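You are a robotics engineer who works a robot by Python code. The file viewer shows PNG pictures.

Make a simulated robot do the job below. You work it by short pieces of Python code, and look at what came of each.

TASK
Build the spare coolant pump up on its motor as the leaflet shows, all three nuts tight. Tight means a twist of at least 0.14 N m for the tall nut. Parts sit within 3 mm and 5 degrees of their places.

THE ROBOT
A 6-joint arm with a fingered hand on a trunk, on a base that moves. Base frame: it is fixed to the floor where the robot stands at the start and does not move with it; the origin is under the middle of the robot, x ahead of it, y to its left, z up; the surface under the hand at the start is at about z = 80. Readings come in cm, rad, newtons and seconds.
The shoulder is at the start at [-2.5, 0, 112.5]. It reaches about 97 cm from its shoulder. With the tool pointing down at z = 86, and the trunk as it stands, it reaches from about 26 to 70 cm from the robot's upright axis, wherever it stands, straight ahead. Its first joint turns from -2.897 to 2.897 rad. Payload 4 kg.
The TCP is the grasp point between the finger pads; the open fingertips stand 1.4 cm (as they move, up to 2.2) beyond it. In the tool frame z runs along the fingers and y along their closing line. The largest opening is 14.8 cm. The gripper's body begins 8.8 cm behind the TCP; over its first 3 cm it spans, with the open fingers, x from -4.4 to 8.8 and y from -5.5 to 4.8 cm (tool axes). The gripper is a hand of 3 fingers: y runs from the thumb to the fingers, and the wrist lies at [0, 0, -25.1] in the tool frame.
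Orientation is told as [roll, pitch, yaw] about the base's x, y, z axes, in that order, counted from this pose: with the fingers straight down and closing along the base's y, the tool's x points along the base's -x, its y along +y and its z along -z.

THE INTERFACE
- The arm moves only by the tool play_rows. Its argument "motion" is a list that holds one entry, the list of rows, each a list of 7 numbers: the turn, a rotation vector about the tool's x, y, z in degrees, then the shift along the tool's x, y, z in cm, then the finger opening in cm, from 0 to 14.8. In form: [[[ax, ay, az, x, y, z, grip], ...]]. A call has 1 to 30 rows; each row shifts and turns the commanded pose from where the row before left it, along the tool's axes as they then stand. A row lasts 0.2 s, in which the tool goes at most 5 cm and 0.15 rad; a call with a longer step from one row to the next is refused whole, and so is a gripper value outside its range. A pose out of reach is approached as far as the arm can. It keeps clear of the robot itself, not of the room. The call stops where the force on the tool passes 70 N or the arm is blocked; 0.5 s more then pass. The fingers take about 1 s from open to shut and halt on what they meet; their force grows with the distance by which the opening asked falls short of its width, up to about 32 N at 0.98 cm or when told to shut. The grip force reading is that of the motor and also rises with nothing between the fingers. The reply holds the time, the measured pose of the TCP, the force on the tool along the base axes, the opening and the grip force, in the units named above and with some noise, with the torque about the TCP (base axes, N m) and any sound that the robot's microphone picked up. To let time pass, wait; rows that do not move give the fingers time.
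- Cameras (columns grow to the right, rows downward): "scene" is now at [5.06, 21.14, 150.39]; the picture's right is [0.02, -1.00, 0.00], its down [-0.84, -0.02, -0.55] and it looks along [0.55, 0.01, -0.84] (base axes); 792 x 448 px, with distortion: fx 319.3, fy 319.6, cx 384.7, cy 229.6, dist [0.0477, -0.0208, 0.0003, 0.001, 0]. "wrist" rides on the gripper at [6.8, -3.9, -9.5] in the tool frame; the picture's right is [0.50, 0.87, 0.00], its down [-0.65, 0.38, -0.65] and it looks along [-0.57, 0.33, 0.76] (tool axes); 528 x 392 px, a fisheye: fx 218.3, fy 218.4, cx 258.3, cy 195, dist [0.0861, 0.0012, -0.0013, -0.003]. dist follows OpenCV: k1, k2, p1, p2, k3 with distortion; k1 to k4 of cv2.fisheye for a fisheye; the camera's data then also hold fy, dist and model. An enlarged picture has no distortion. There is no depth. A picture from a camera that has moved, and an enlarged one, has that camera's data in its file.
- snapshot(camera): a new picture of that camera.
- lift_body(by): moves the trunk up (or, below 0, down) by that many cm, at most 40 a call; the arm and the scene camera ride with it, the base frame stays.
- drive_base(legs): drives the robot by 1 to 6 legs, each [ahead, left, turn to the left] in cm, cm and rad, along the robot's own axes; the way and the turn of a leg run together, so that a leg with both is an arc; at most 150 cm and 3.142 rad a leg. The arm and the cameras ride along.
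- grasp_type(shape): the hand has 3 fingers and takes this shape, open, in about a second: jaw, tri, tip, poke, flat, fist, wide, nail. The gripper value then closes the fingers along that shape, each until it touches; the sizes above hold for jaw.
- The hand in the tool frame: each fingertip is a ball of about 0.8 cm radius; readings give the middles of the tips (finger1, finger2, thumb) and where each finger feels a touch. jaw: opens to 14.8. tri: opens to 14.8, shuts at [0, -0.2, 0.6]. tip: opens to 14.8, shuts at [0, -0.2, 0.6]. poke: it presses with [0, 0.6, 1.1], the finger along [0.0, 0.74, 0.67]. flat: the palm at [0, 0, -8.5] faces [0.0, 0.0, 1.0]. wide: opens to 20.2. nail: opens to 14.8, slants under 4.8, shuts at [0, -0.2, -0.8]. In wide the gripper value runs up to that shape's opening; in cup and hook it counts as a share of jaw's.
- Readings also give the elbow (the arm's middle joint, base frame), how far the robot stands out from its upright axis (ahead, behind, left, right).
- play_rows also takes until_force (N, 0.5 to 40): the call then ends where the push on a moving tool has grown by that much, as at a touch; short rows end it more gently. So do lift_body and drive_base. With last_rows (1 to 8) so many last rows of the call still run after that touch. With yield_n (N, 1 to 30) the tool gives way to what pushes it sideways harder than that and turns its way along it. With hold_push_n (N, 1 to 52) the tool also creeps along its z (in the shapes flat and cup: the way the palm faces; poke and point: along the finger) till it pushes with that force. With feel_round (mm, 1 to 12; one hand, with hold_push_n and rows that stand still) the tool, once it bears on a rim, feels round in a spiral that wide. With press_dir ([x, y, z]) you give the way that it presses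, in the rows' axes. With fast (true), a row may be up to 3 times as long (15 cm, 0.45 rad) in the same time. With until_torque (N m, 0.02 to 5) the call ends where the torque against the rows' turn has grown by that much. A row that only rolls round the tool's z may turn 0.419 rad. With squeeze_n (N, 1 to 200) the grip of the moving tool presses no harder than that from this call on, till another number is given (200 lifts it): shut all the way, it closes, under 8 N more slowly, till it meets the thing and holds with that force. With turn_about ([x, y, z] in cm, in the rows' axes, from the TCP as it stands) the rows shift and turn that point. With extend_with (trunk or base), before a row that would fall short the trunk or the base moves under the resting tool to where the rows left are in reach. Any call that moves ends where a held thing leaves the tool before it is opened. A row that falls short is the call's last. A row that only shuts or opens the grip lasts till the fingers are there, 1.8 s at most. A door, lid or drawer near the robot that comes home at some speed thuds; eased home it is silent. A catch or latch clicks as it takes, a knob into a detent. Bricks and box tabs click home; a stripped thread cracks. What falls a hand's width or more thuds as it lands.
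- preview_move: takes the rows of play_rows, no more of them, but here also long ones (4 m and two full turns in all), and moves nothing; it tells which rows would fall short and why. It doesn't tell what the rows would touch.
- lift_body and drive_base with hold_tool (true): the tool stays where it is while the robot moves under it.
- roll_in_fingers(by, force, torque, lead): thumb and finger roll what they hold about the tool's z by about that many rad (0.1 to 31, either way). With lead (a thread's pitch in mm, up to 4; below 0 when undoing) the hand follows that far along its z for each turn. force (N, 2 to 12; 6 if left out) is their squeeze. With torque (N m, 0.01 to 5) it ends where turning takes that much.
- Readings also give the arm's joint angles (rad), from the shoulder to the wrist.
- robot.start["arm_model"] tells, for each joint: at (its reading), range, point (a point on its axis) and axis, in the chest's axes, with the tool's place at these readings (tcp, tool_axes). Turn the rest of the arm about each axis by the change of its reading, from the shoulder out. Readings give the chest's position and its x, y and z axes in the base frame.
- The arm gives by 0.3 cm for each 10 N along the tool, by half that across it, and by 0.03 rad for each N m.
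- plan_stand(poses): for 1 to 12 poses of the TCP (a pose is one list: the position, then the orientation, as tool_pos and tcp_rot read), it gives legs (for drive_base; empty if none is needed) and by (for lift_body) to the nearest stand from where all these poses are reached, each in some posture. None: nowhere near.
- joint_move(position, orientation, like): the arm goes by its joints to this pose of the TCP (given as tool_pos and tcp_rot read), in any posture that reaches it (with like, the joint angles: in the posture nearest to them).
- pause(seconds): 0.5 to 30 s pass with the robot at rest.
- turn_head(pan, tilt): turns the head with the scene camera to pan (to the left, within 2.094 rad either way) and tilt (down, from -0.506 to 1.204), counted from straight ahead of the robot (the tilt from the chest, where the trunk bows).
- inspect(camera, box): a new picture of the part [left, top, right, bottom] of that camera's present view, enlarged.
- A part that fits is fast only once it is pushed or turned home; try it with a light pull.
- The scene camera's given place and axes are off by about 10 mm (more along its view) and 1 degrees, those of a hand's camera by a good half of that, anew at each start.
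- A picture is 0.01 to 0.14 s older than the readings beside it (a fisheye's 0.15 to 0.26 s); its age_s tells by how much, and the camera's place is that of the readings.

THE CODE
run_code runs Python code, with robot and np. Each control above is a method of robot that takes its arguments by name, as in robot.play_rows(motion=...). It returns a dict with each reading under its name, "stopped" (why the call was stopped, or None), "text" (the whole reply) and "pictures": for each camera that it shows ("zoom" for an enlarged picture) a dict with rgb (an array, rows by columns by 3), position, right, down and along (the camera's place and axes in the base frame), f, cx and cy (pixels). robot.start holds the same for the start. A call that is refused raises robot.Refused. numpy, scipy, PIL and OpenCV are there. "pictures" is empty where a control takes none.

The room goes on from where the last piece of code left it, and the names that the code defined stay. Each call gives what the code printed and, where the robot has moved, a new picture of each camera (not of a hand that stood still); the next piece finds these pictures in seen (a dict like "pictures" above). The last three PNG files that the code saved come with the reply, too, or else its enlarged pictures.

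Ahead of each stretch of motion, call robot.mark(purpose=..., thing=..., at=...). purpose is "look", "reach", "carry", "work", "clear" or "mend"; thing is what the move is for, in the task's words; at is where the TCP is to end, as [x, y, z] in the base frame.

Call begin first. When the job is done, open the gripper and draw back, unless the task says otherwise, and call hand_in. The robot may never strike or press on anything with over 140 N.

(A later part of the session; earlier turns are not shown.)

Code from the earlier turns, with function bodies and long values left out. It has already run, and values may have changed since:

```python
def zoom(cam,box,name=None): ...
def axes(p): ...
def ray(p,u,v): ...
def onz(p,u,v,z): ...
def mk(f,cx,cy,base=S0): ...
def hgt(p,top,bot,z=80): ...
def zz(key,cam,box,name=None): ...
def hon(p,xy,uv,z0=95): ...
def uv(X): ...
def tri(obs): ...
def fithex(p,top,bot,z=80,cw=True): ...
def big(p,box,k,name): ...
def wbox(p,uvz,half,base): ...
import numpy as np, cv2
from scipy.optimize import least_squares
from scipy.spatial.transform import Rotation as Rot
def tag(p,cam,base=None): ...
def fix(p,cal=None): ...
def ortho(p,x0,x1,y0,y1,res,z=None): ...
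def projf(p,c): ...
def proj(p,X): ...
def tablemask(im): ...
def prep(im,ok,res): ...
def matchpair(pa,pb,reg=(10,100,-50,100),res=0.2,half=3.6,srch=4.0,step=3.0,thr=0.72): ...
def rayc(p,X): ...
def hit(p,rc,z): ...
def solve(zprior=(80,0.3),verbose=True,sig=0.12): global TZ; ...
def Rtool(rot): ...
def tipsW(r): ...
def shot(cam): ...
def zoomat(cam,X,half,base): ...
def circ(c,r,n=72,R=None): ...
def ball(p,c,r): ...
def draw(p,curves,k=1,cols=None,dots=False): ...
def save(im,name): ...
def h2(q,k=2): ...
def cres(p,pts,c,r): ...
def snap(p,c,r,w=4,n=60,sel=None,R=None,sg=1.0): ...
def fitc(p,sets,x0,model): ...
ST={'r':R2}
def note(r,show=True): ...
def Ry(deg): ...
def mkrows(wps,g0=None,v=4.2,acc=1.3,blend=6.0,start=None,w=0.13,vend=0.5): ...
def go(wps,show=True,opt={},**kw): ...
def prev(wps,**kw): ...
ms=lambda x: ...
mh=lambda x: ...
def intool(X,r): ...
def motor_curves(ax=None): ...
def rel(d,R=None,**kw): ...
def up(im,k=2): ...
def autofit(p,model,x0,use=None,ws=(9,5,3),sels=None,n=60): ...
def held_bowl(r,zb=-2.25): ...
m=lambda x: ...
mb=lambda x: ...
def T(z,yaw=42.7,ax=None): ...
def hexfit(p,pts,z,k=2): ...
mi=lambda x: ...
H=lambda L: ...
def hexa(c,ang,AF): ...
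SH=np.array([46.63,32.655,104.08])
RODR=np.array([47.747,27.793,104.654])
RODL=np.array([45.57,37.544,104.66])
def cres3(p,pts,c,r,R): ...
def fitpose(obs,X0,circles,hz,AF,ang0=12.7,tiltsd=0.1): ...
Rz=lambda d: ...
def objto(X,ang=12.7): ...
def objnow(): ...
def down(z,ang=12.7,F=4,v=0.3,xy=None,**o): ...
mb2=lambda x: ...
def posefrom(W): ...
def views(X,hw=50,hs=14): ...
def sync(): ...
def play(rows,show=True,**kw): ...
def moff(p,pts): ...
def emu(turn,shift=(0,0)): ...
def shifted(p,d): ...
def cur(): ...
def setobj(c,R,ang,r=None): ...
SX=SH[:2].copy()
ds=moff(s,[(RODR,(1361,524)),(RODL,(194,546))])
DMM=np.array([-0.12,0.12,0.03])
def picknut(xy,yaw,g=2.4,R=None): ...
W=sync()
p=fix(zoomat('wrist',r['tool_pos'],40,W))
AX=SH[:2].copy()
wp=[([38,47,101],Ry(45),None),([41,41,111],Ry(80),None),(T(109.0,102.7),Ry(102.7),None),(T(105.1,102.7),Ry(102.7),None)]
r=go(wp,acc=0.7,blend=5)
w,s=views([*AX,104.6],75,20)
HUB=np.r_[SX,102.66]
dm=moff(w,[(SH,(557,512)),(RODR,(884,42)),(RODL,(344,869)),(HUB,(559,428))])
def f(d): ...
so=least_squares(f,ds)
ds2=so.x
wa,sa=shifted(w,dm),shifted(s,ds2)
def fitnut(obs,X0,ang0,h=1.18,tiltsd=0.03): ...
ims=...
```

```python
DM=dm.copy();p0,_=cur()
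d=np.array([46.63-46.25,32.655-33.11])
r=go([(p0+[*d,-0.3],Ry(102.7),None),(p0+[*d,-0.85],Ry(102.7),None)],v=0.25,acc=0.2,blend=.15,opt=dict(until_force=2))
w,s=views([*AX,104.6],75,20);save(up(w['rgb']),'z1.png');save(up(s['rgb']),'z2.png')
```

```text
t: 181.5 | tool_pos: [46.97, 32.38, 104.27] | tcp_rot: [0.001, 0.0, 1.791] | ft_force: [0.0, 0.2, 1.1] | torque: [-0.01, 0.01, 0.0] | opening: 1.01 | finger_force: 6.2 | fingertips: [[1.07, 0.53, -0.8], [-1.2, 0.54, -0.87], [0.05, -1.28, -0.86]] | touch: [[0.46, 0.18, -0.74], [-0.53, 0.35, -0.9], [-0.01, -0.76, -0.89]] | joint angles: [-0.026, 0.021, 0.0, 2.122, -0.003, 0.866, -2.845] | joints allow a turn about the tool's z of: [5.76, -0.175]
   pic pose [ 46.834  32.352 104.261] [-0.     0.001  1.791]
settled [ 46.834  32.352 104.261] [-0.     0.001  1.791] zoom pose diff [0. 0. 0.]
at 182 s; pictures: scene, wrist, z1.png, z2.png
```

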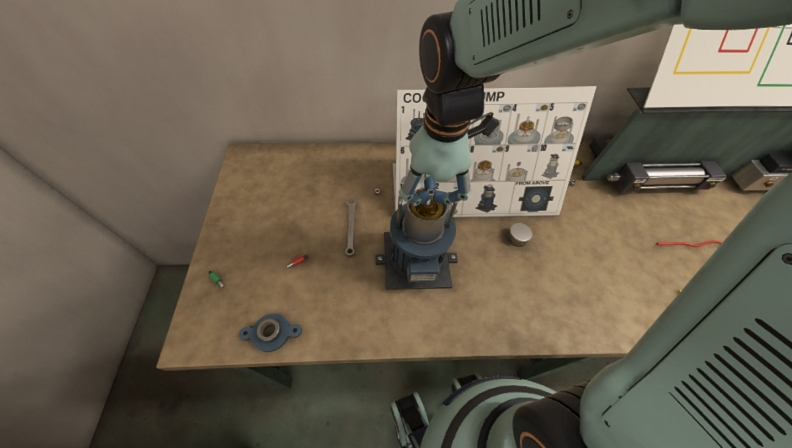

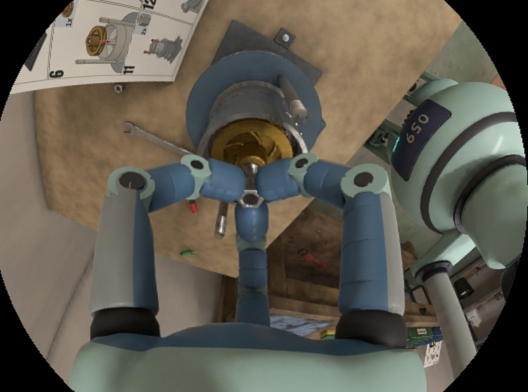

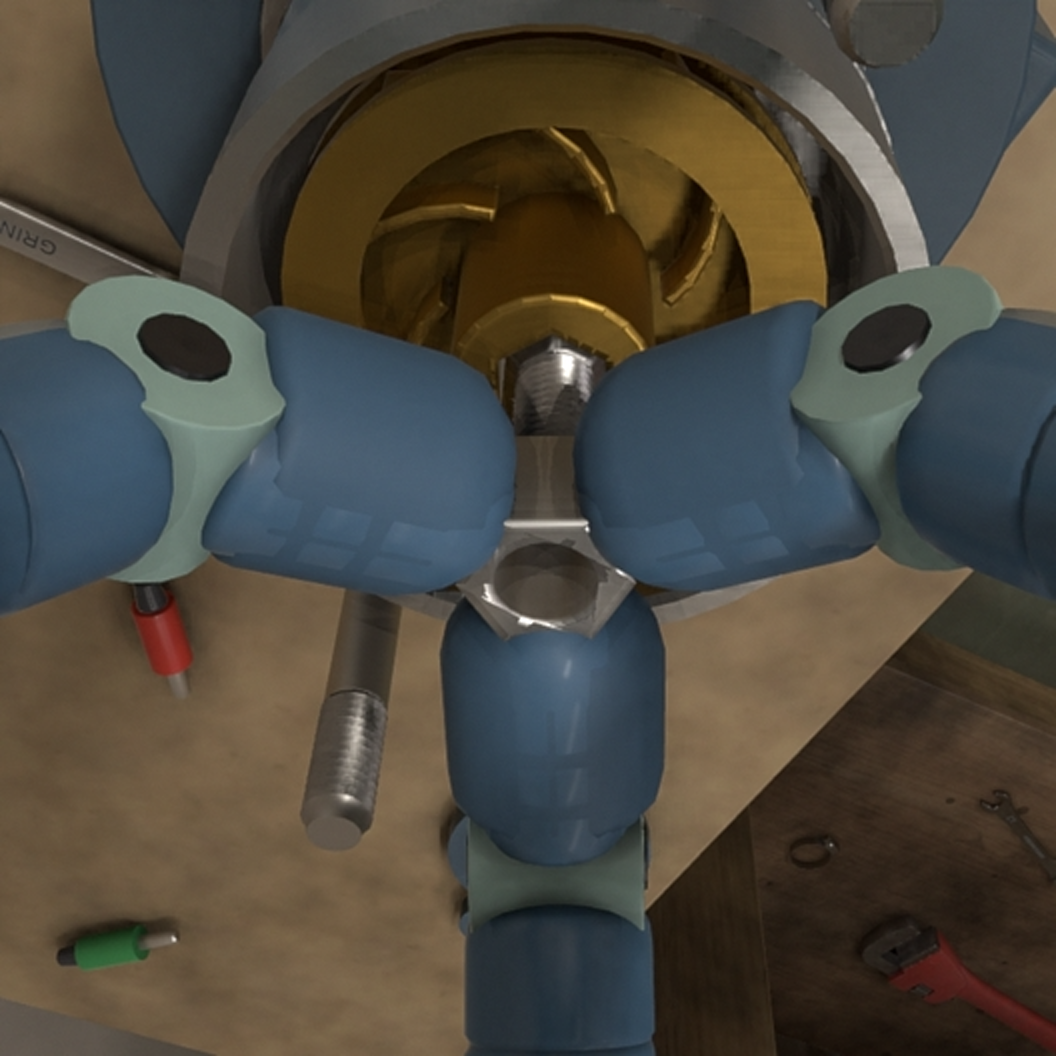

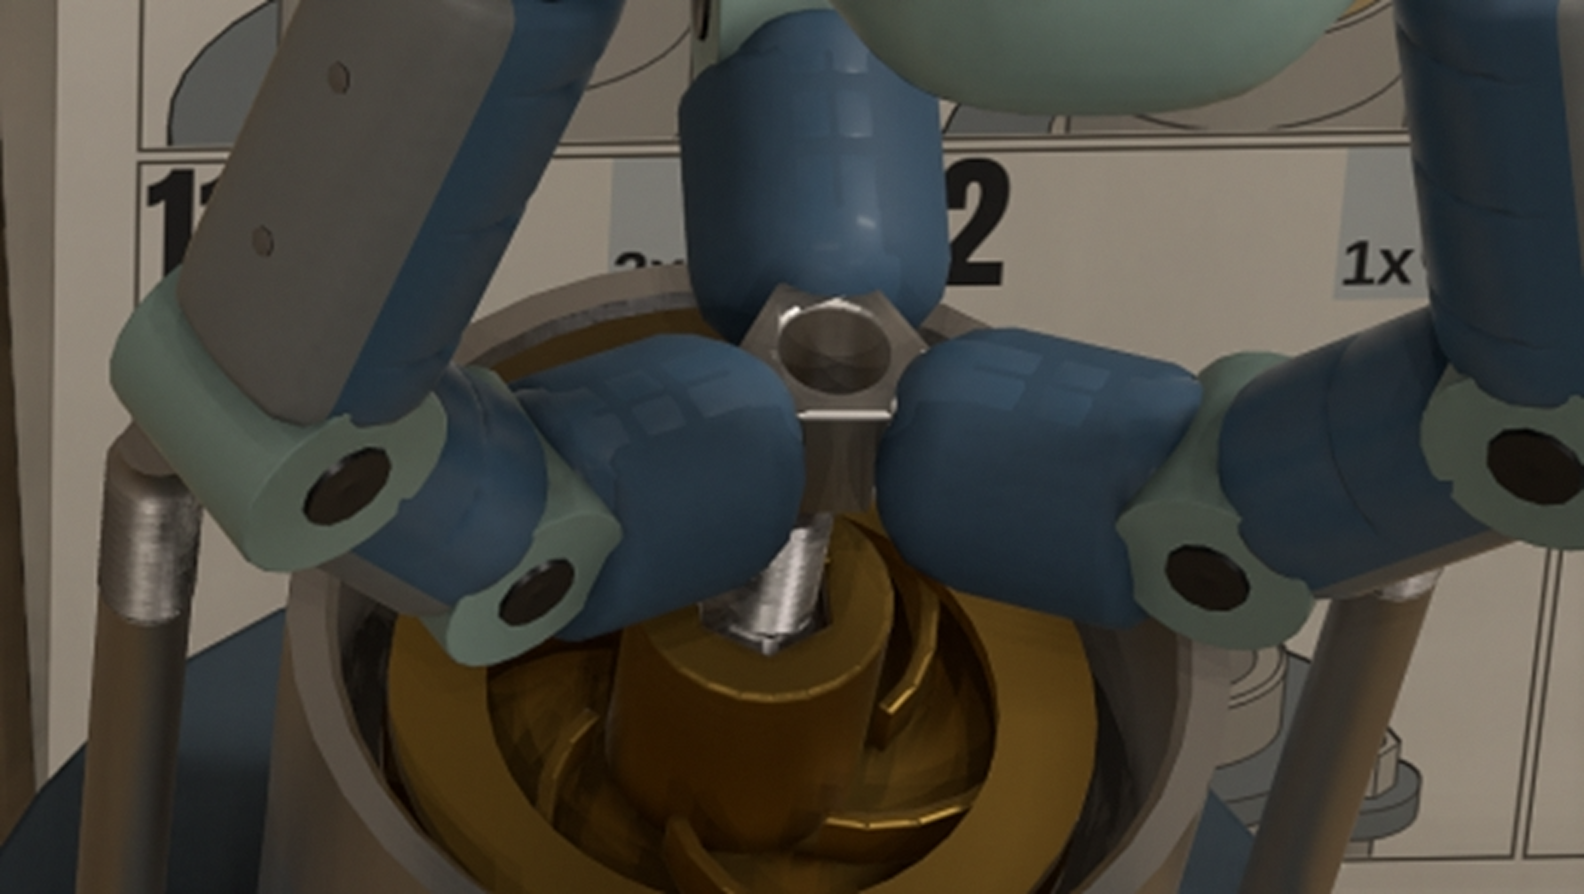

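```python
import re
def getcmd():
    rng=np.random.default_rng(1);obs=[]
    for k in range(8):
        row=[0,0,[0,180,90,-90][k%4],*rng.uniform(-.5,.5,3),ST['g']]
        if k in (4,5): row[5]+=100
        if k in (6,7): row[3]+=100
        t_=robot.preview_move(motion=[[[float(x) for x in row]]])['text']
        obs.append((row,np.array(eval(re.search(r'\(base frame\): (\[\[.*?\]\])',t_).group(1)))))
    r=ST['r'];p0=np.array(r['tool_pos']);R0=Rtool(r['tcp_rot']);tp=np.array(r['fingertips'])
    def f(x):
        R=Rot.from_rotvec(x[3:6]).as_matrix()@R0;res=[(x[6:]-tp.ravel())*0.3]
        for row,o in obs: res.append((x[:3]+R@row[3:6]+x[6:].reshape(3,3)@(R@Rot.from_rotvec(row[:3],degrees=True).as_matrix()).T-o).ravel())
        return np.concatenate(res)
    so=least_squares(f,np.r_[p0,0,0,0,tp.ravel()]);R=Rot.from_rotvec(so.x[3:6]).as_matrix()@R0
    print('cmd',so.x[:3],Rot.from_matrix(R@np.diag([-1.,1,-1])).as_euler('xyz'),'meas-cmd',p0-so.x[:3],'rms',so.fun.std().round(3));return so.x[:3],R
cp,cR=getcmd()
def f(d): return np.r_[cres(w,H([(281,280),(828,270),(555,45)]),HUB+d-[0,0,1.45],2.92),cres(w,H([(555,293),(475,322),(635,322)]),HUB+d,1.06),proj(w,RODL+d)[0]-h2((333,831)),proj(w,RODR+d)[0]-h2((892,17))]
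so=least_squares(f,dm);print(so.x,so.fun.round(1));dm=so.x
wa,sa=shifted(w,dm),shifted(s,ds2)
print(tri([(wa,h2((545,582))),(sa,h2((834,351)))]))
for z_ in (105.4,105.6,105.8): print(onz(wa,*h2((545,582)),z_),onz(sa,*h2((834,351)),z_))
```

```text
cmd [ 46.872  32.417 104.29 ] [-0.004 -0.005  1.79 ] meas-cmd [-0.038 -0.065 -0.029] rms 0.025
[ 0.016 -0.209 -0.062] [ 0.2  2.   2.8 -0.3 -0.3 -0.9 -1.9 -1.7  0.3  2.4]
(array([ 46.731,  32.529, 105.693]), [0.05, 0.05])
[ 46.577  32.785 105.4  ] [ 46.937  32.477 105.4  ]
[ 46.691  32.646 105.6  ] [ 46.772  32.485 105.6  ]
[ 46.805  32.508 105.8  ] [ 46.608  32.492 105.8  ]
at 182 s; pictures: scene, wrist
```

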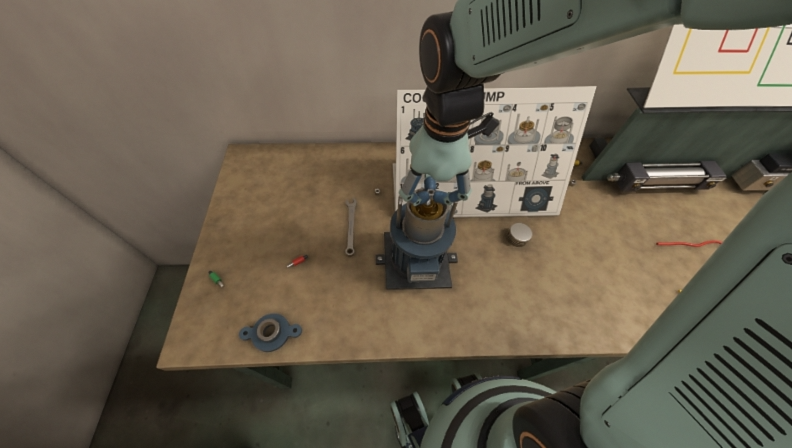

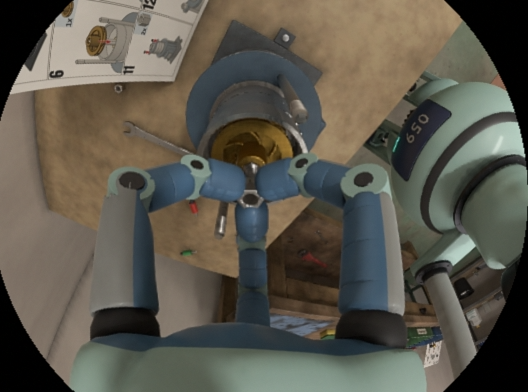

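```python
def step(d,n=2,g=None,**kw):
    R0=cur()[1];g=ST['g'] if g is None else g
    return play([[0,0,0,*[float(x) for x in R0.T@np.array(d)/n],g]]*n,**kw)
r=step([-0.11,0.15,-0.25],2,until_force=2)
w,s=views([*AX,104.6],75,20);save(up(w['rgb']),'z1.png');save(up(s['rgb']),'z2.png')
```

```text
t: 182.2 | tool_pos: [46.69, 32.72, 104.07] | tcp_rot: [0.001, 0.0, 1.791] | ft_force: [0.5, 0.1, 1.0] | torque: [-0.07, -0.02, 0.0] | opening: 1.01 | finger_force: 5.9 | fingertips: [[1.07, 0.53, -0.8], [-1.2, 0.54, -0.87], [0.05, -1.28, -0.86]] | touch: [[0.47, 0.2, -0.78], [-0.63, 0.3, -0.9], [-0.01, -0.7, -0.86]] | joint angles: [-0.031, 0.024, 0.0, 2.128, -0.005, 0.857, -2.838] | joints allow a turn about the tool's z of: [5.76, -0.175]
   pic pose [ 46.613  32.535 104.048] [-0.     0.002  1.79 ]
settled [ 46.613  32.535 104.048] [-0.     0.002  1.79 ] zoom pose diff [0. 0. 0.]
at 182 s; pictures: scene, wrist, z1.png, z2.png
```

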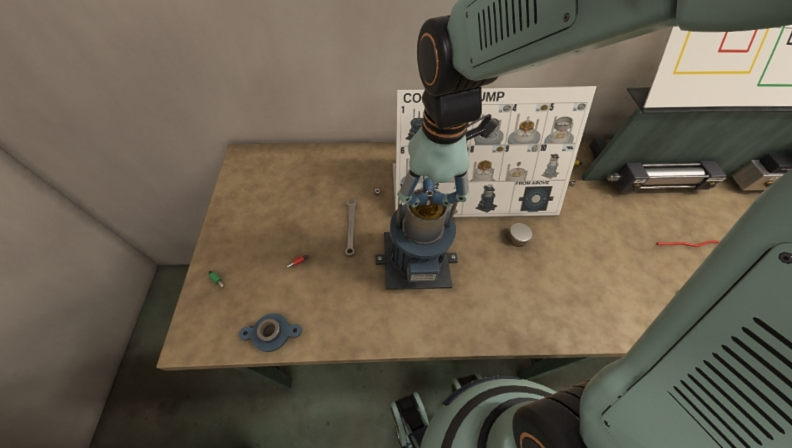

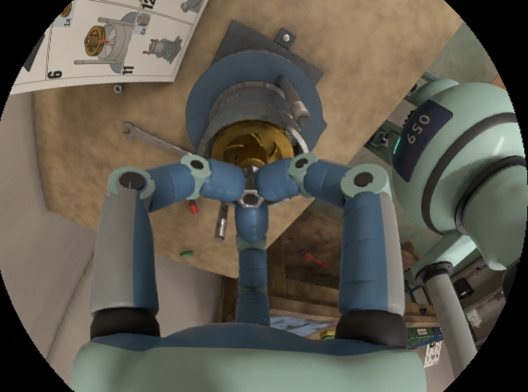

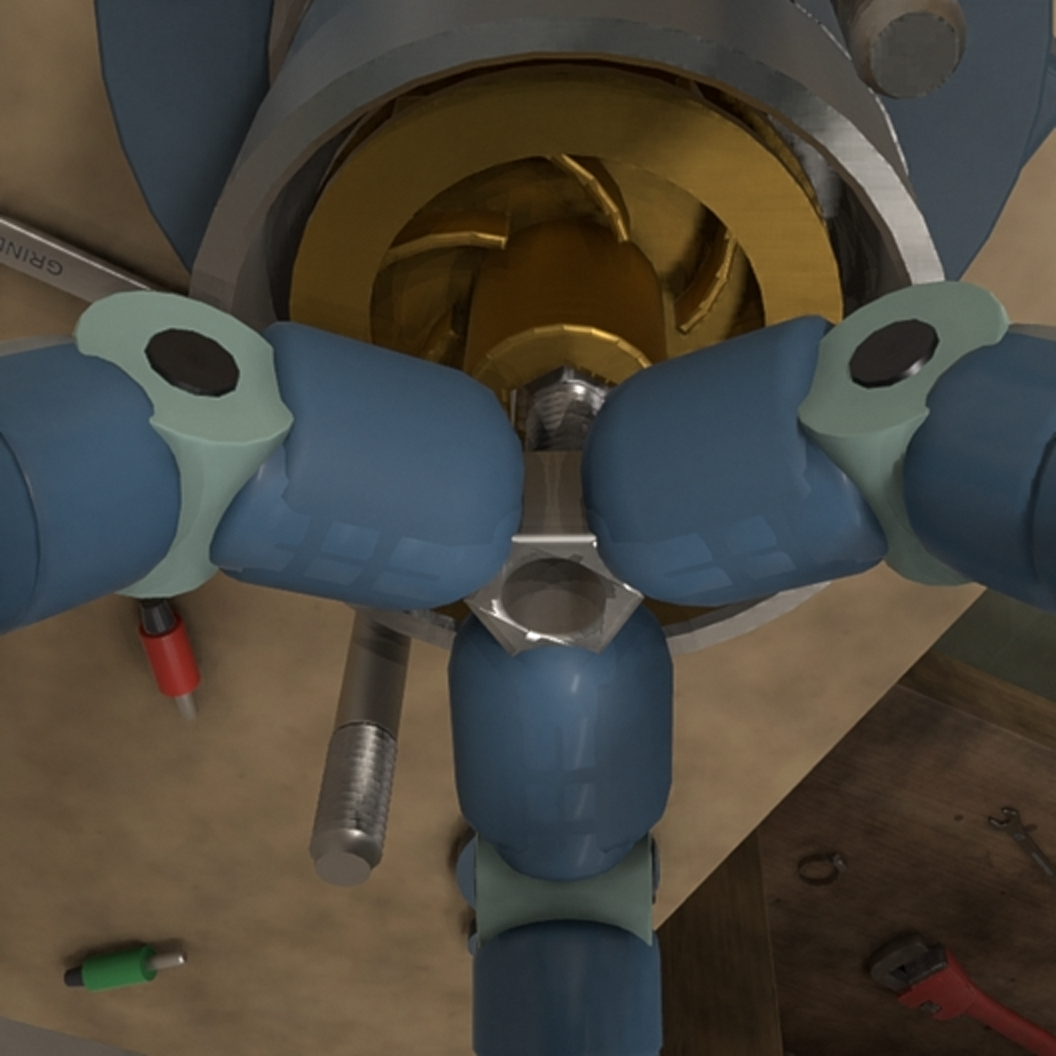

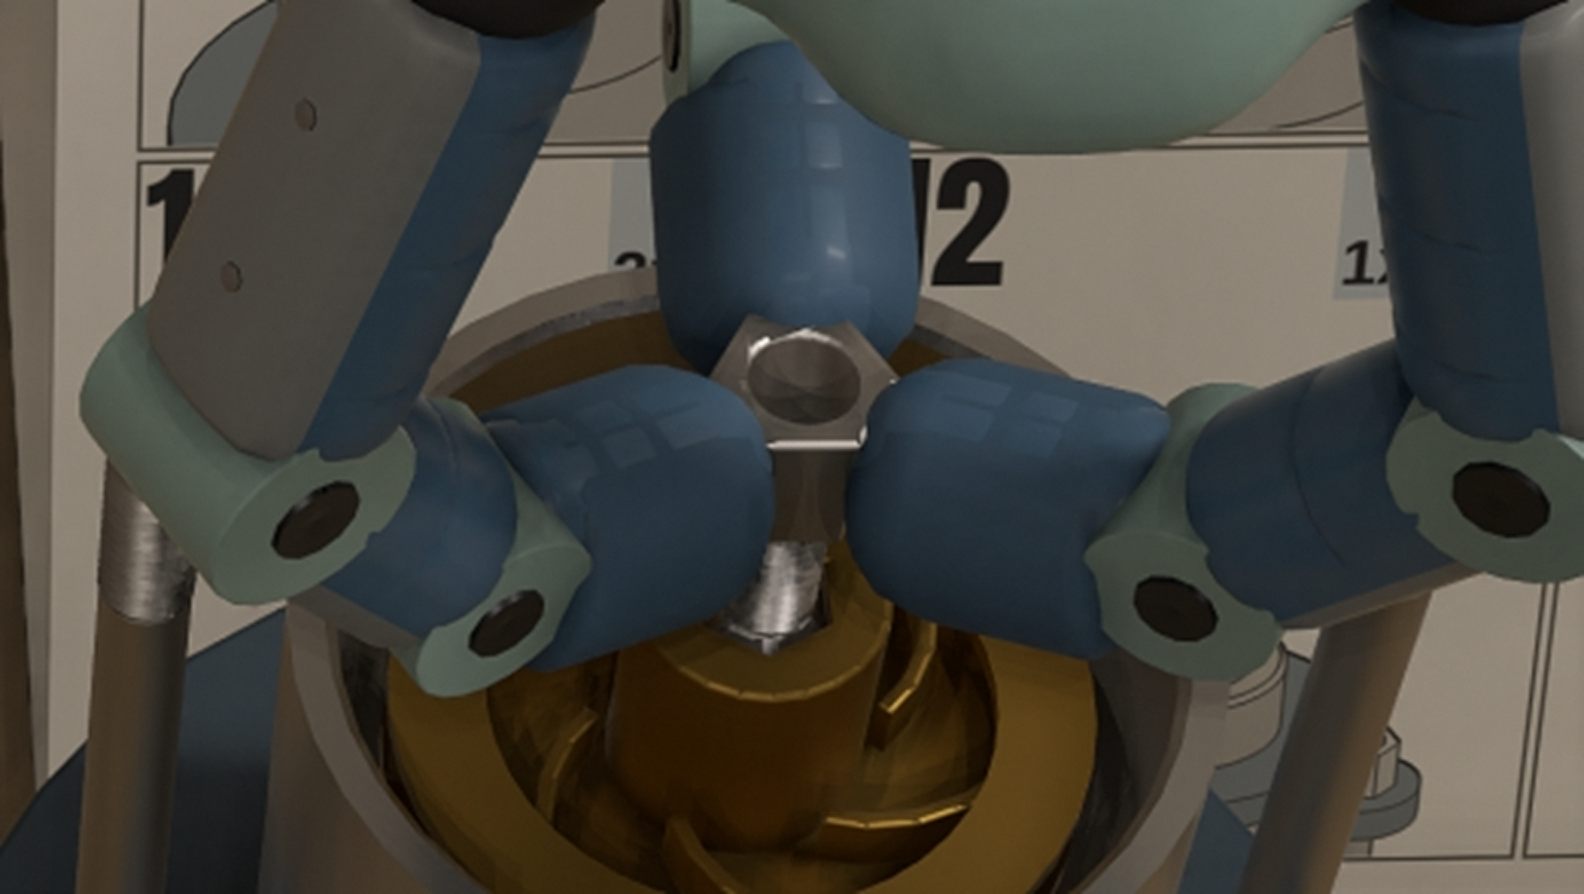

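```python
R0=cur()[1]
rows=[[0,0,0,*map(float,R0.T@[-0.05,0,-0.1]),0]]+[[0,0,0,*map(float,R0.T@[0,0,-0.1]),0]]*8
r=play(rows,until_force=3)
w,s=views([*AX,104.2],75,20);save(up(w['rgb']),'z1.png');save(up(s['rgb']),'z2.png')
```

```text
t: 184.2 | tool_pos: [46.54, 32.58, 103.15] | tcp_rot: [0.001, 0.0, 1.791] | ft_force: [0.1, 0.1, 0.1] | torque: [0.01, 0.02, 0.08] | opening: 1.0 | finger_force: 6.5 | fingertips: [[1.07, 0.53, -0.8], [-1.2, 0.54, -0.87], [0.05, -1.28, -0.86]] | touch: [[0.53, 0.15, -0.79], [-0.6, 0.31, -0.87], [-0.06, -0.66, -0.89]] | joint angles: [-0.033, 0.037, 0.0, 2.142, -0.005, 0.829, -2.838] | joints allow a turn about the tool's z of: [5.76, -0.175]
   pic pose [ 46.627  32.557 103.078] [-0.     0.     1.789]
settled [ 46.627  32.557 103.078] [-0.     0.     1.789] zoom pose diff [0. 0. 0.]
at 184 s; pictures: scene, wrist, z1.png, z2.png
```

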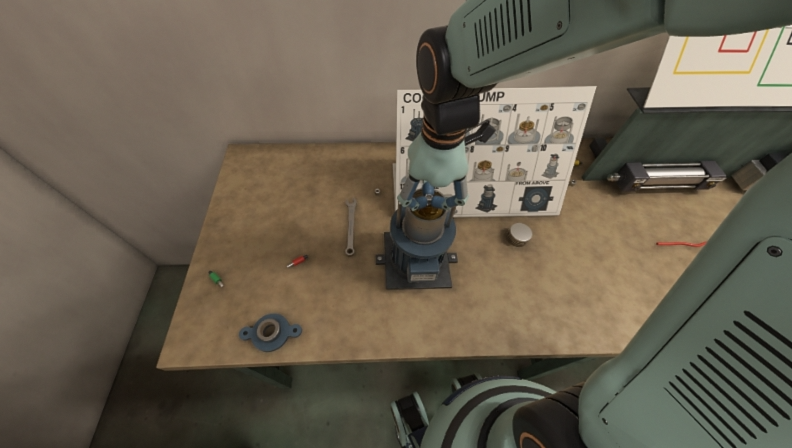

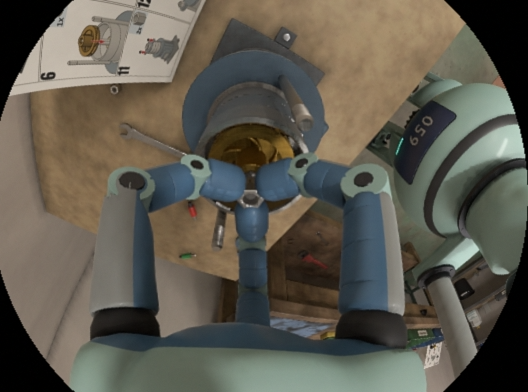

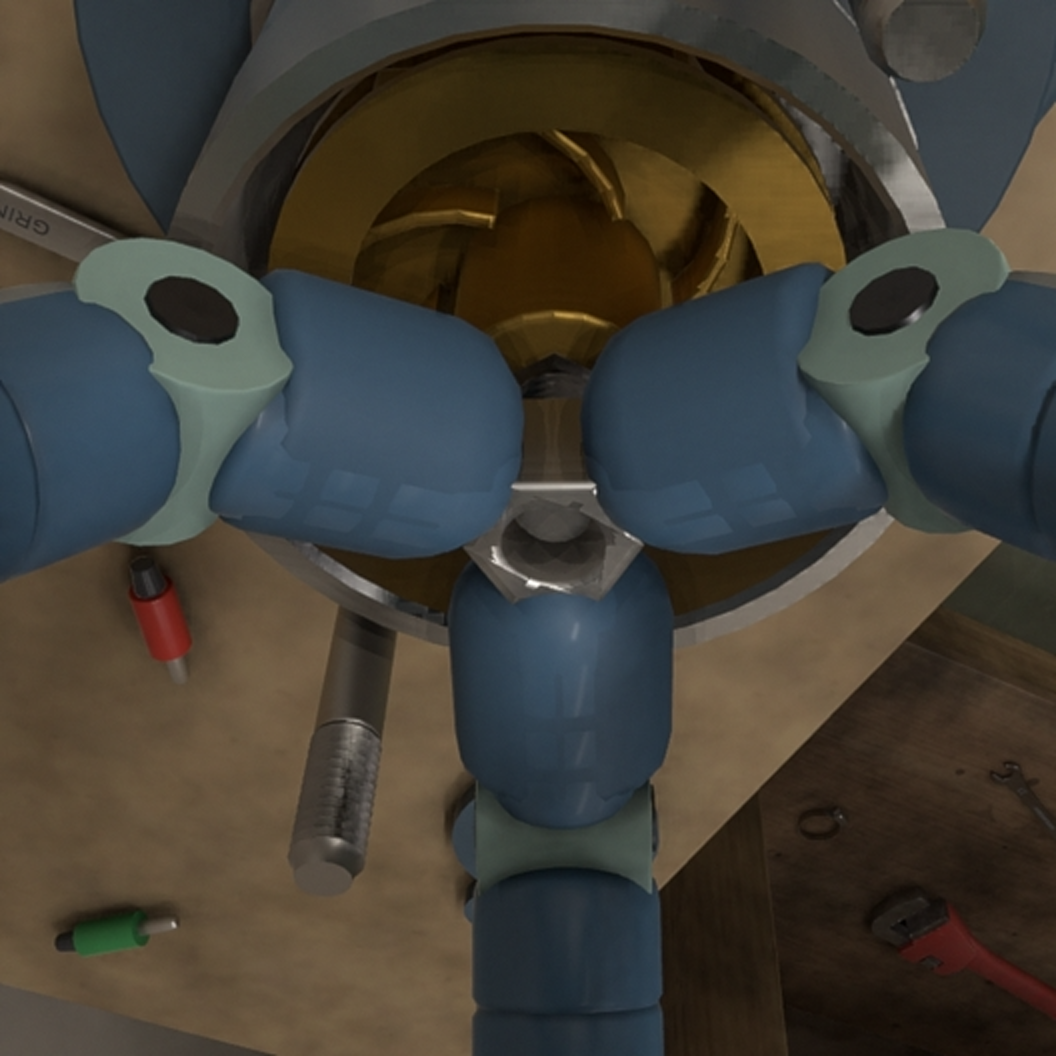

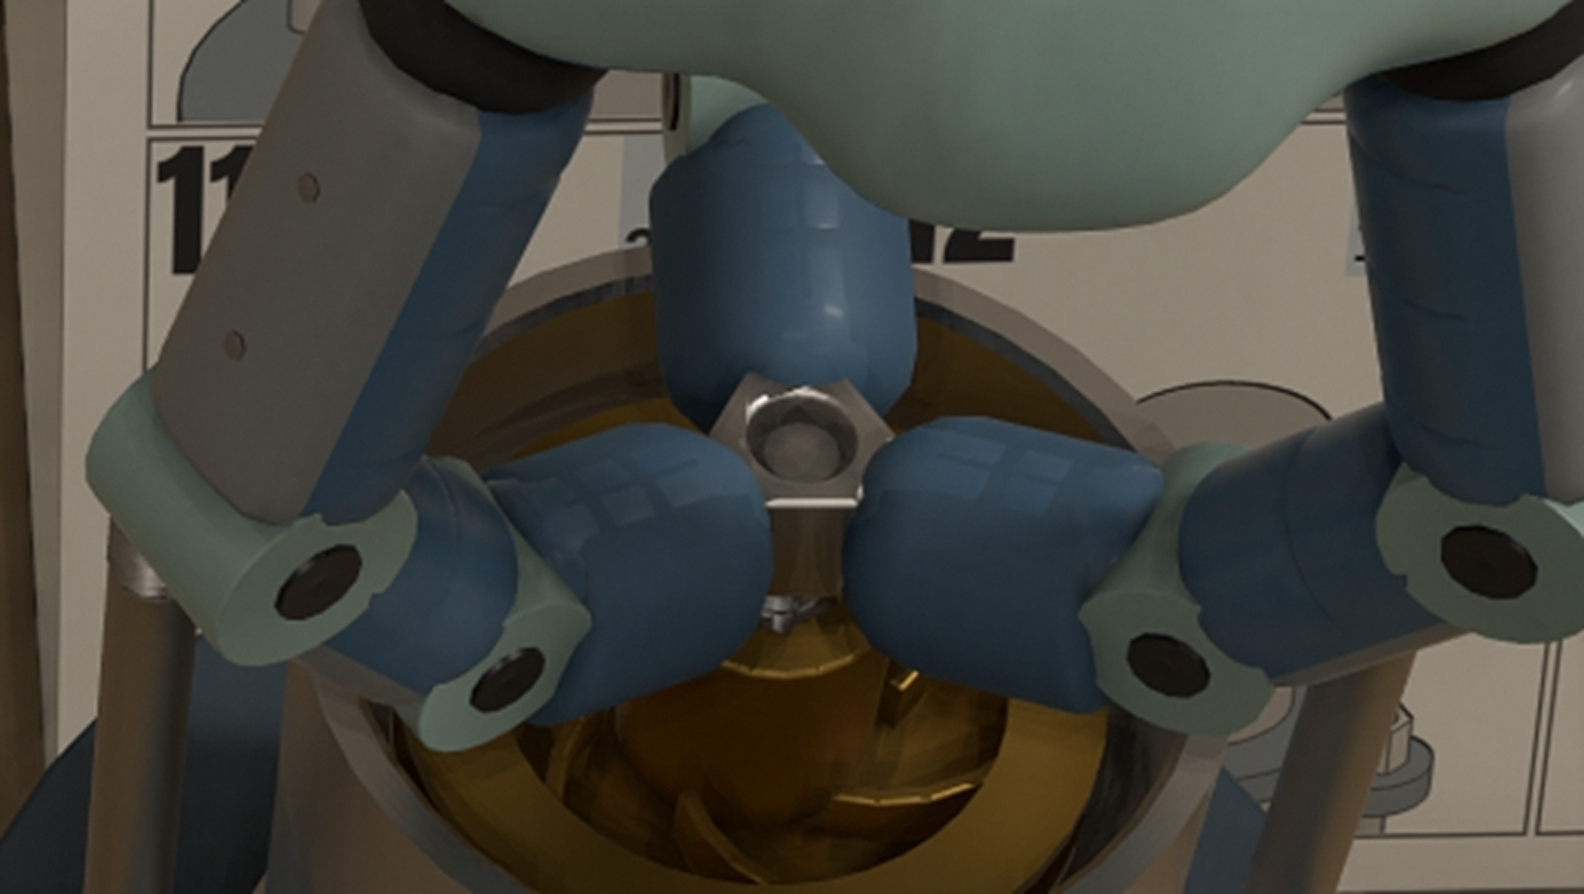

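```python
r=step([0,0,-0.7],7,until_force=2.5)
w,s=views([*AX,103.6],60,14);save(up(w['rgb']),'z1.png');save(up(s['rgb']),'z2.png')
```

```text
t: 185.4 | tool_pos: [46.76, 32.53, 103.02] | tcp_rot: [-0.001, 0.0, 1.791] | ft_force: [-0.9, -1.0, 0.7] | torque: [-0.02, -0.01, -0.04] | opening: 1.0 | finger_force: 5.9 | fingertips: [[1.07, 0.53, -0.8], [-1.2, 0.54, -0.87], [0.05, -1.28, -0.86]] | touch: [[0.48, 0.16, -0.74], [-0.53, 0.29, -0.89], [0.02, -0.78, -0.93]] | joint angles: [-0.031, 0.038, 0.0, 2.142, -0.005, 0.826, -2.838] | joints allow a turn about the tool's z of: [5.76, -0.175] | stopped in row 3: the force on the tool changed by as much as was asked; the commanded pose now lies on the row's line, as far along as the tool got
   pic pose [ 46.539  32.456 103.09 ] [-0.     0.001  1.791]
settled [ 46.539  32.456 103.09 ] [-0.     0.001  1.791] zoom pose diff [0. 0. 0.]
at 185 s; pictures: scene, wrist, z1.png, z2.png
```

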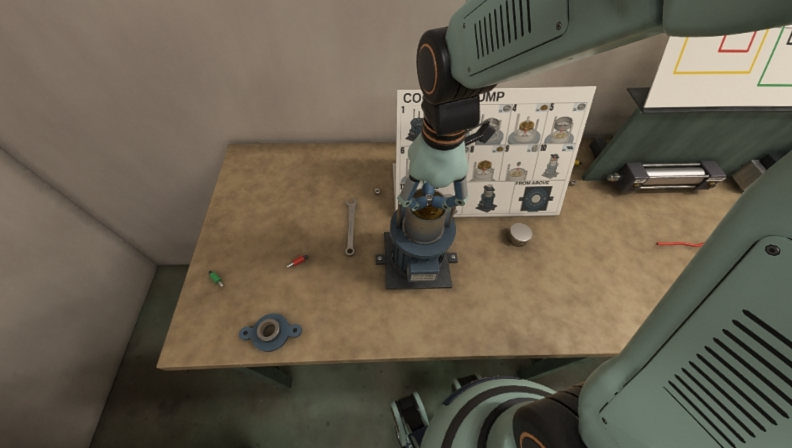

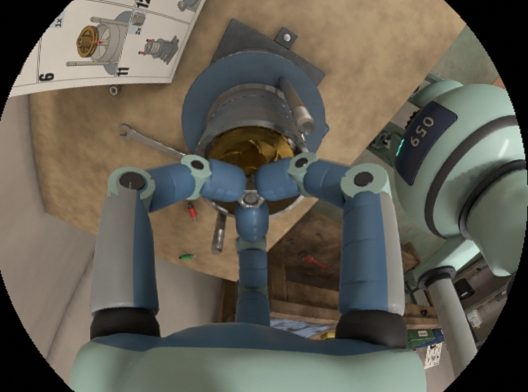

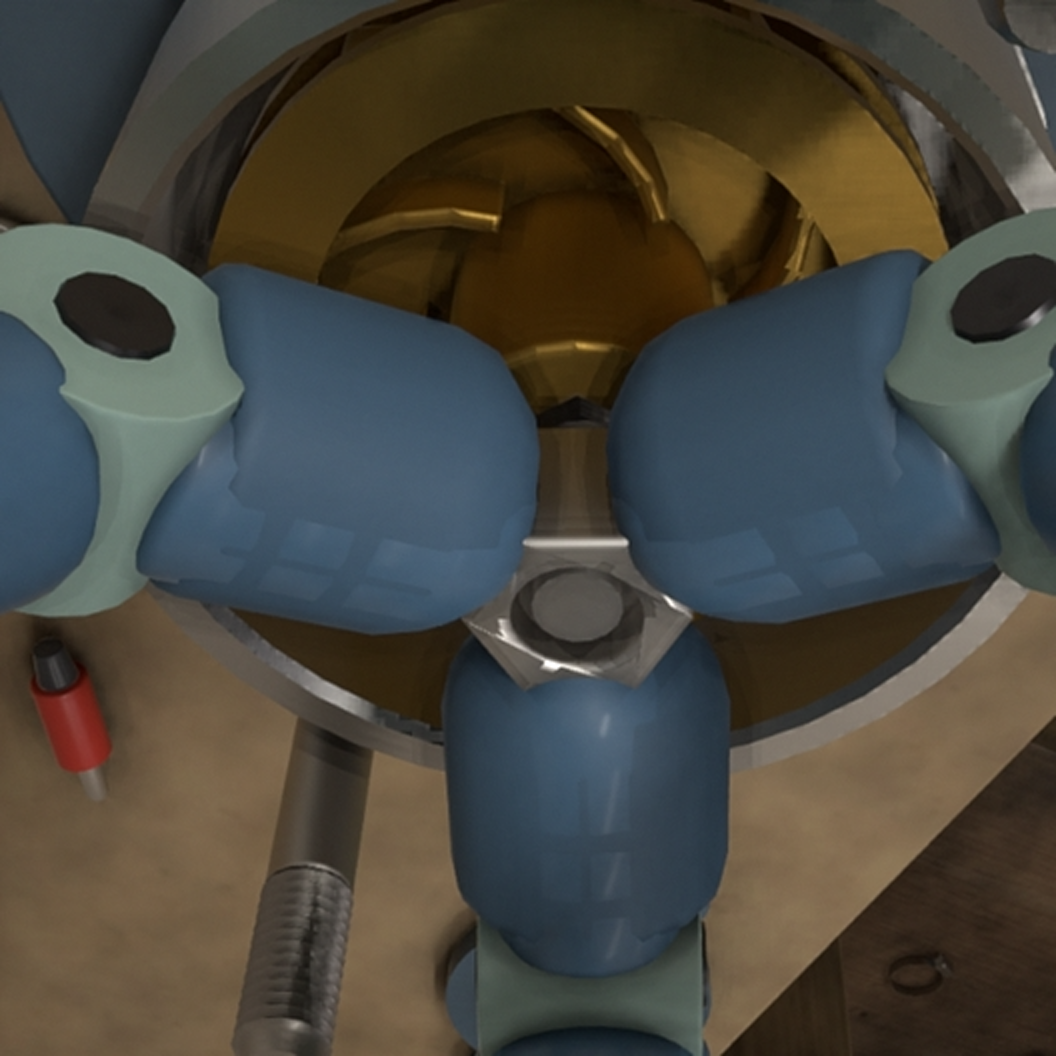

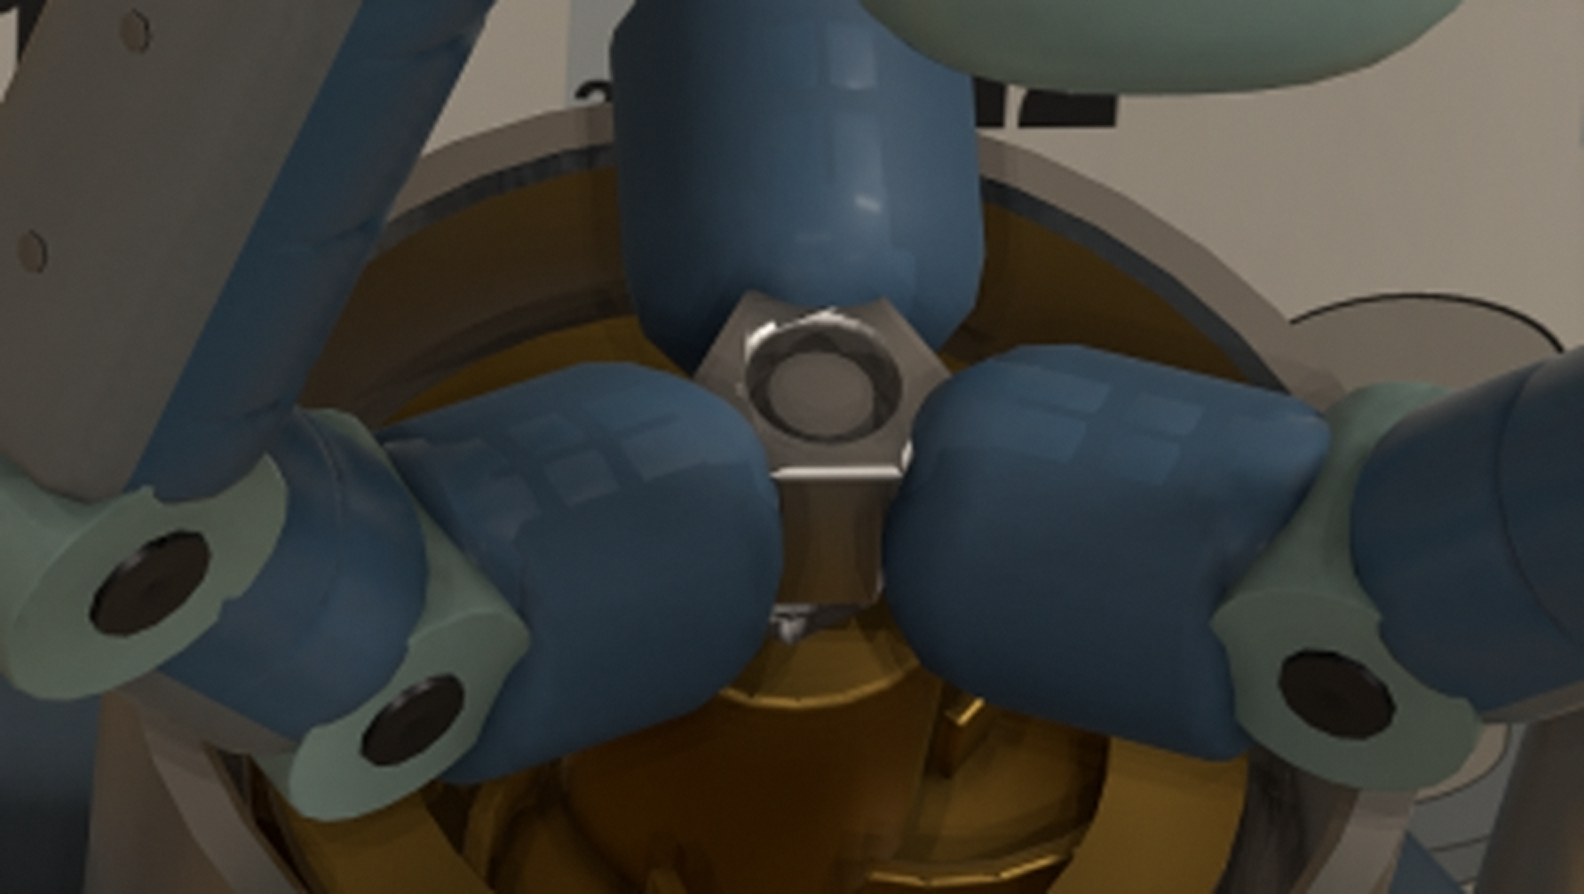

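```python
robot.mark(purpose="work",thing="tall nut on the shaft",at=[46.6,32.55,102.7])
r=robot.roll_in_fingers(by=12.0,force=6,torque=0.2,lead=1.25);print(r['text']);ST['r']=r;sync()
w,s=views([*AX,103.6],60,14);save(up(w['rgb']),'z1.png');save(up(s['rgb']),'z2.png')
```

```text
t: 246.9
tool_pos: [47.99, 33.1, 103.87]
tcp_rot: [-0.029, 0.001, -2.257]
ft_force: [1.3, 0.3, -0.7]
mean force: [2.84, 1.68, -0.38]
torque: [0.01, -0.03, -0.01]
opening: 1.4
finger_force: 5.6
shape: nail
fingertips: [[-0.07, 0.03, -0.95], [-2.13, 1.21, -1.14], [0.1, -1.36, -0.98]]
joint angles: [-0.009, 0.065, 0.0, 2.08, 0.033, 0.873, 1.161]
elbow: [23.57, 18.61, 148.49]
trunk travel left (down, up): [-27.4, 4.2]
robot x, y, heading: [15.95, 14.68, 0.486]
stands out: [44.5, 27.8, 35.0, 26.0]
chest position: [10.9, 12.3, 112.9]
chest axes: [[0.8756, 0.4643, -0.1331], [-0.4685, 0.8835, 0.0], [0.1176, 0.0624, 0.9911]]
head pan, tilt: [-0.298, 1.0]
fingers rolled: 7.365
strokes: 5
stopped: the grip shut on nothing
settled [ 48.037  33.043 103.878] [-0.026  0.003 -2.258] zoom pose diff [0. 0. 0.]
at 248 s; pictures: scene, wrist, z1.png, z2.png
```

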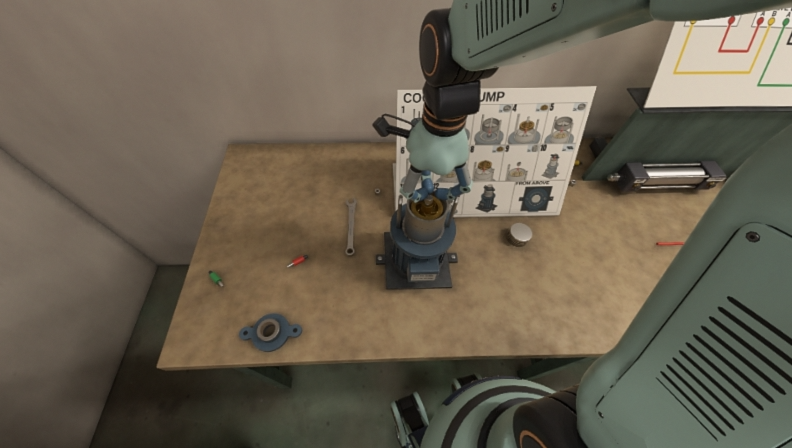

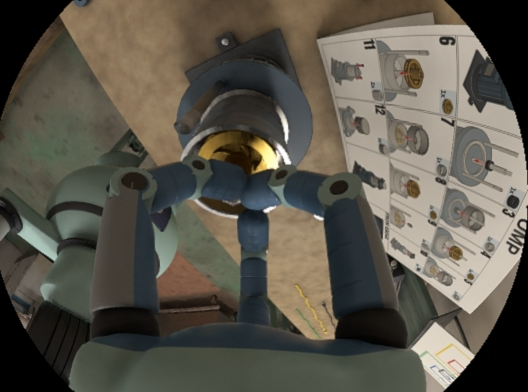

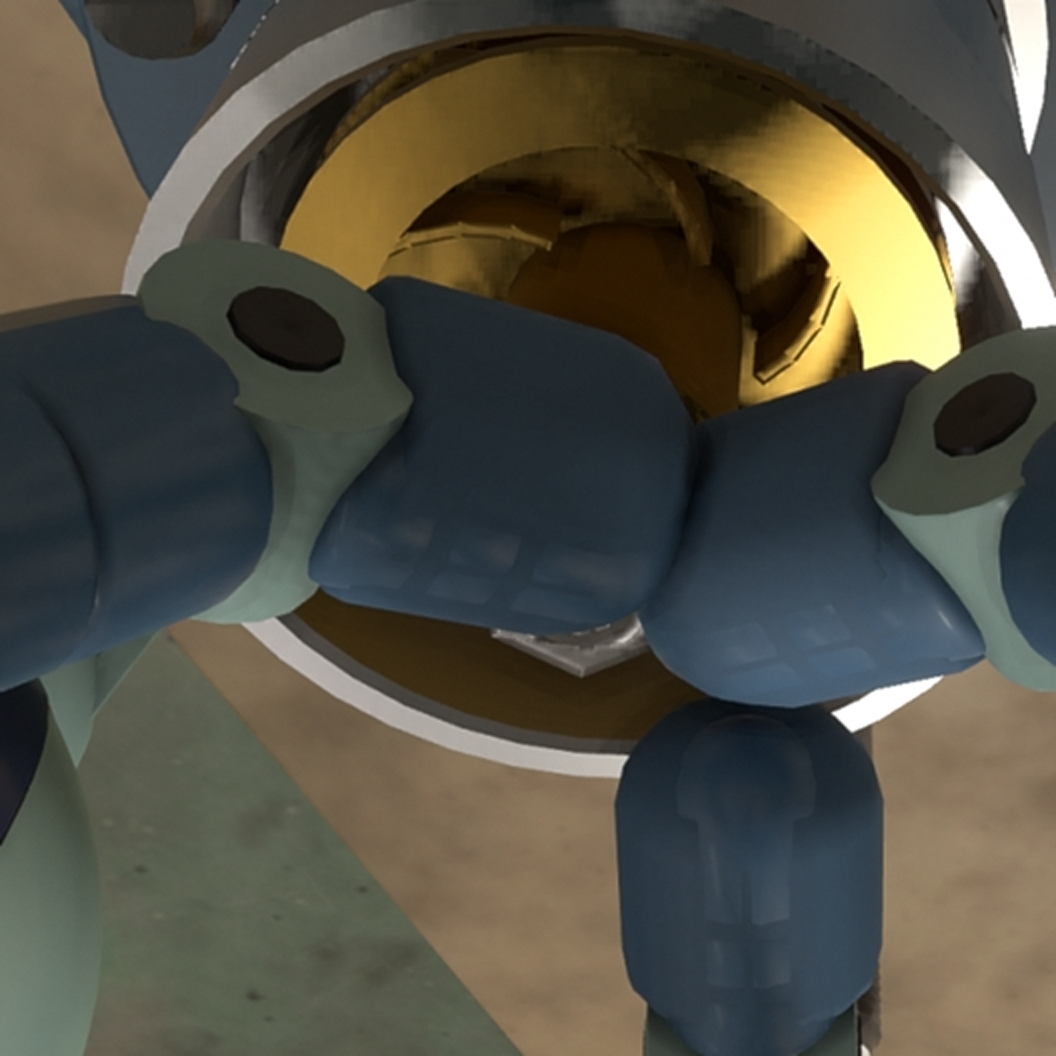

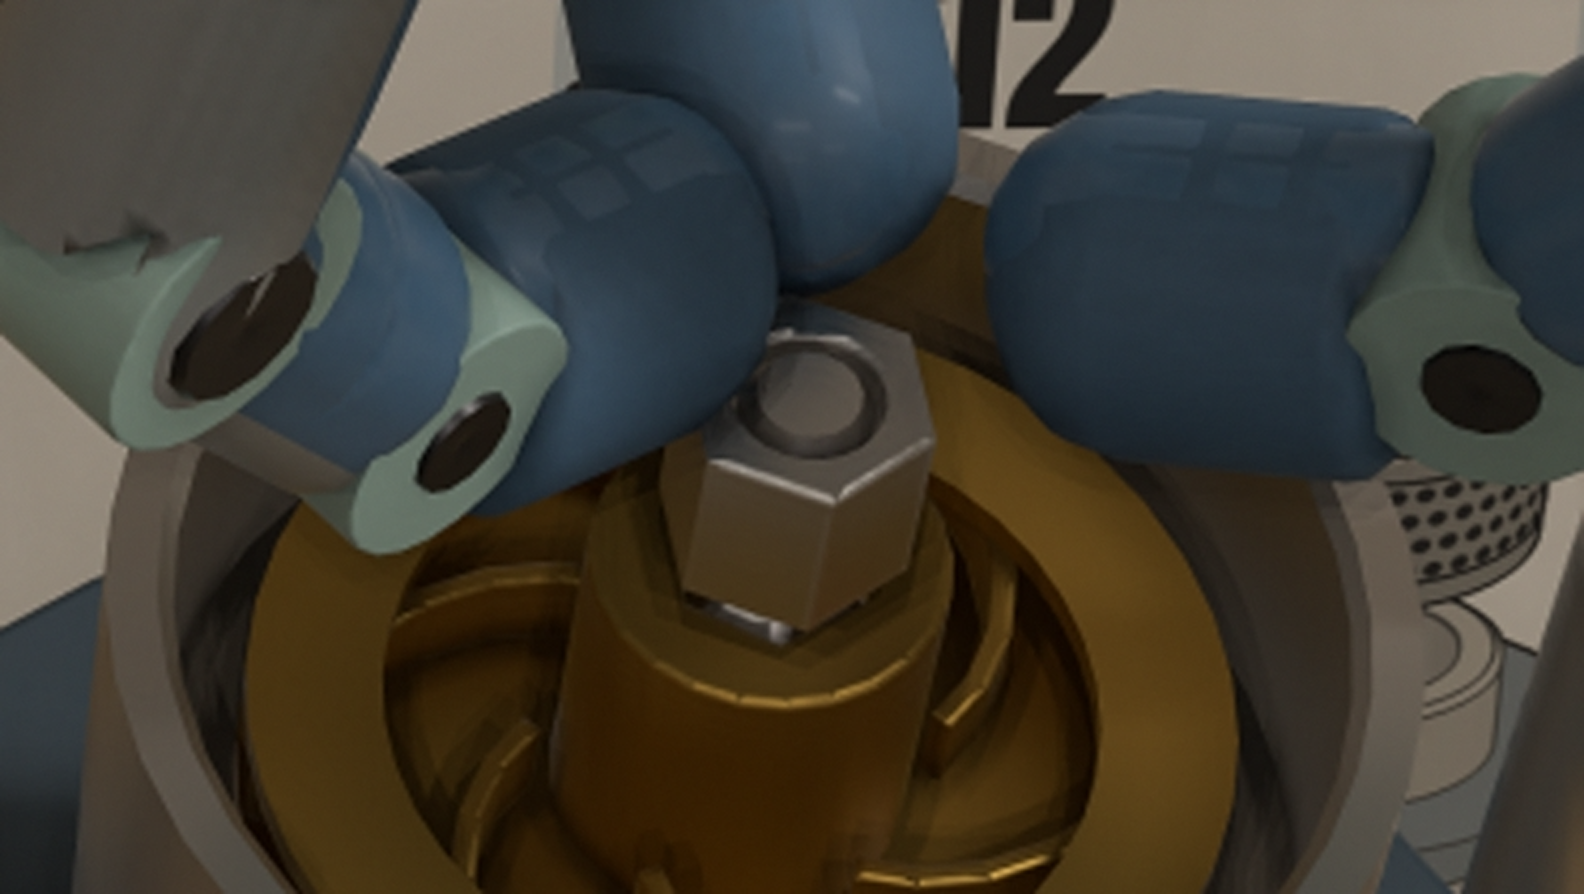

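```python
print(ST['r']['text'])
w,s=views(np.r_[SX,103.5],70,22)
save(up(w['rgb']),'a.png');save(up(s['rgb']),'b.png');save(up(shot('wrist')['rgb']),'c.png')
getcmd()
```

```text
t: 246.9
tool_pos: [47.99, 33.1, 103.87]
tcp_rot: [-0.029, 0.001, -2.257]
ft_force: [1.3, 0.3, -0.7]
mean force: [2.84, 1.68, -0.38]
torque: [0.01, -0.03, -0.01]
opening: 1.4
finger_force: 5.6
shape: nail
fingertips: [[-0.07, 0.03, -0.95], [-2.13, 1.21, -1.14], [0.1, -1.36, -0.98]]
joint angles: [-0.009, 0.065, 0.0, 2.08, 0.033, 0.873, 1.161]
elbow: [23.57, 18.61, 148.49]
trunk travel left (down, up): [-27.4, 4.2]
robot x, y, heading: [15.95, 14.68, 0.486]
stands out: [44.5, 27.8, 35.0, 26.0]
chest position: [10.9, 12.3, 112.9]
chest axes: [[0.8756, 0.4643, -0.1331], [-0.4685, 0.8835, 0.0], [0.1176, 0.0624, 0.9911]]
head pan, tilt: [-0.298, 1.0]
fingers rolled: 7.365
strokes: 5
stopped: the grip shut on nothing
settled [ 48.037  33.043 103.878] [-0.026  0.003 -2.258] zoom pose diff [0. 0. 0.]
cmd [ 47.953  33.091 103.555] [-0.027  0.002 -2.257] meas-cmd [ 0.084 -0.047  0.323] rms 0.032
at 248 s; pictures: scene, wrist, a.png, b.png, c.png
```

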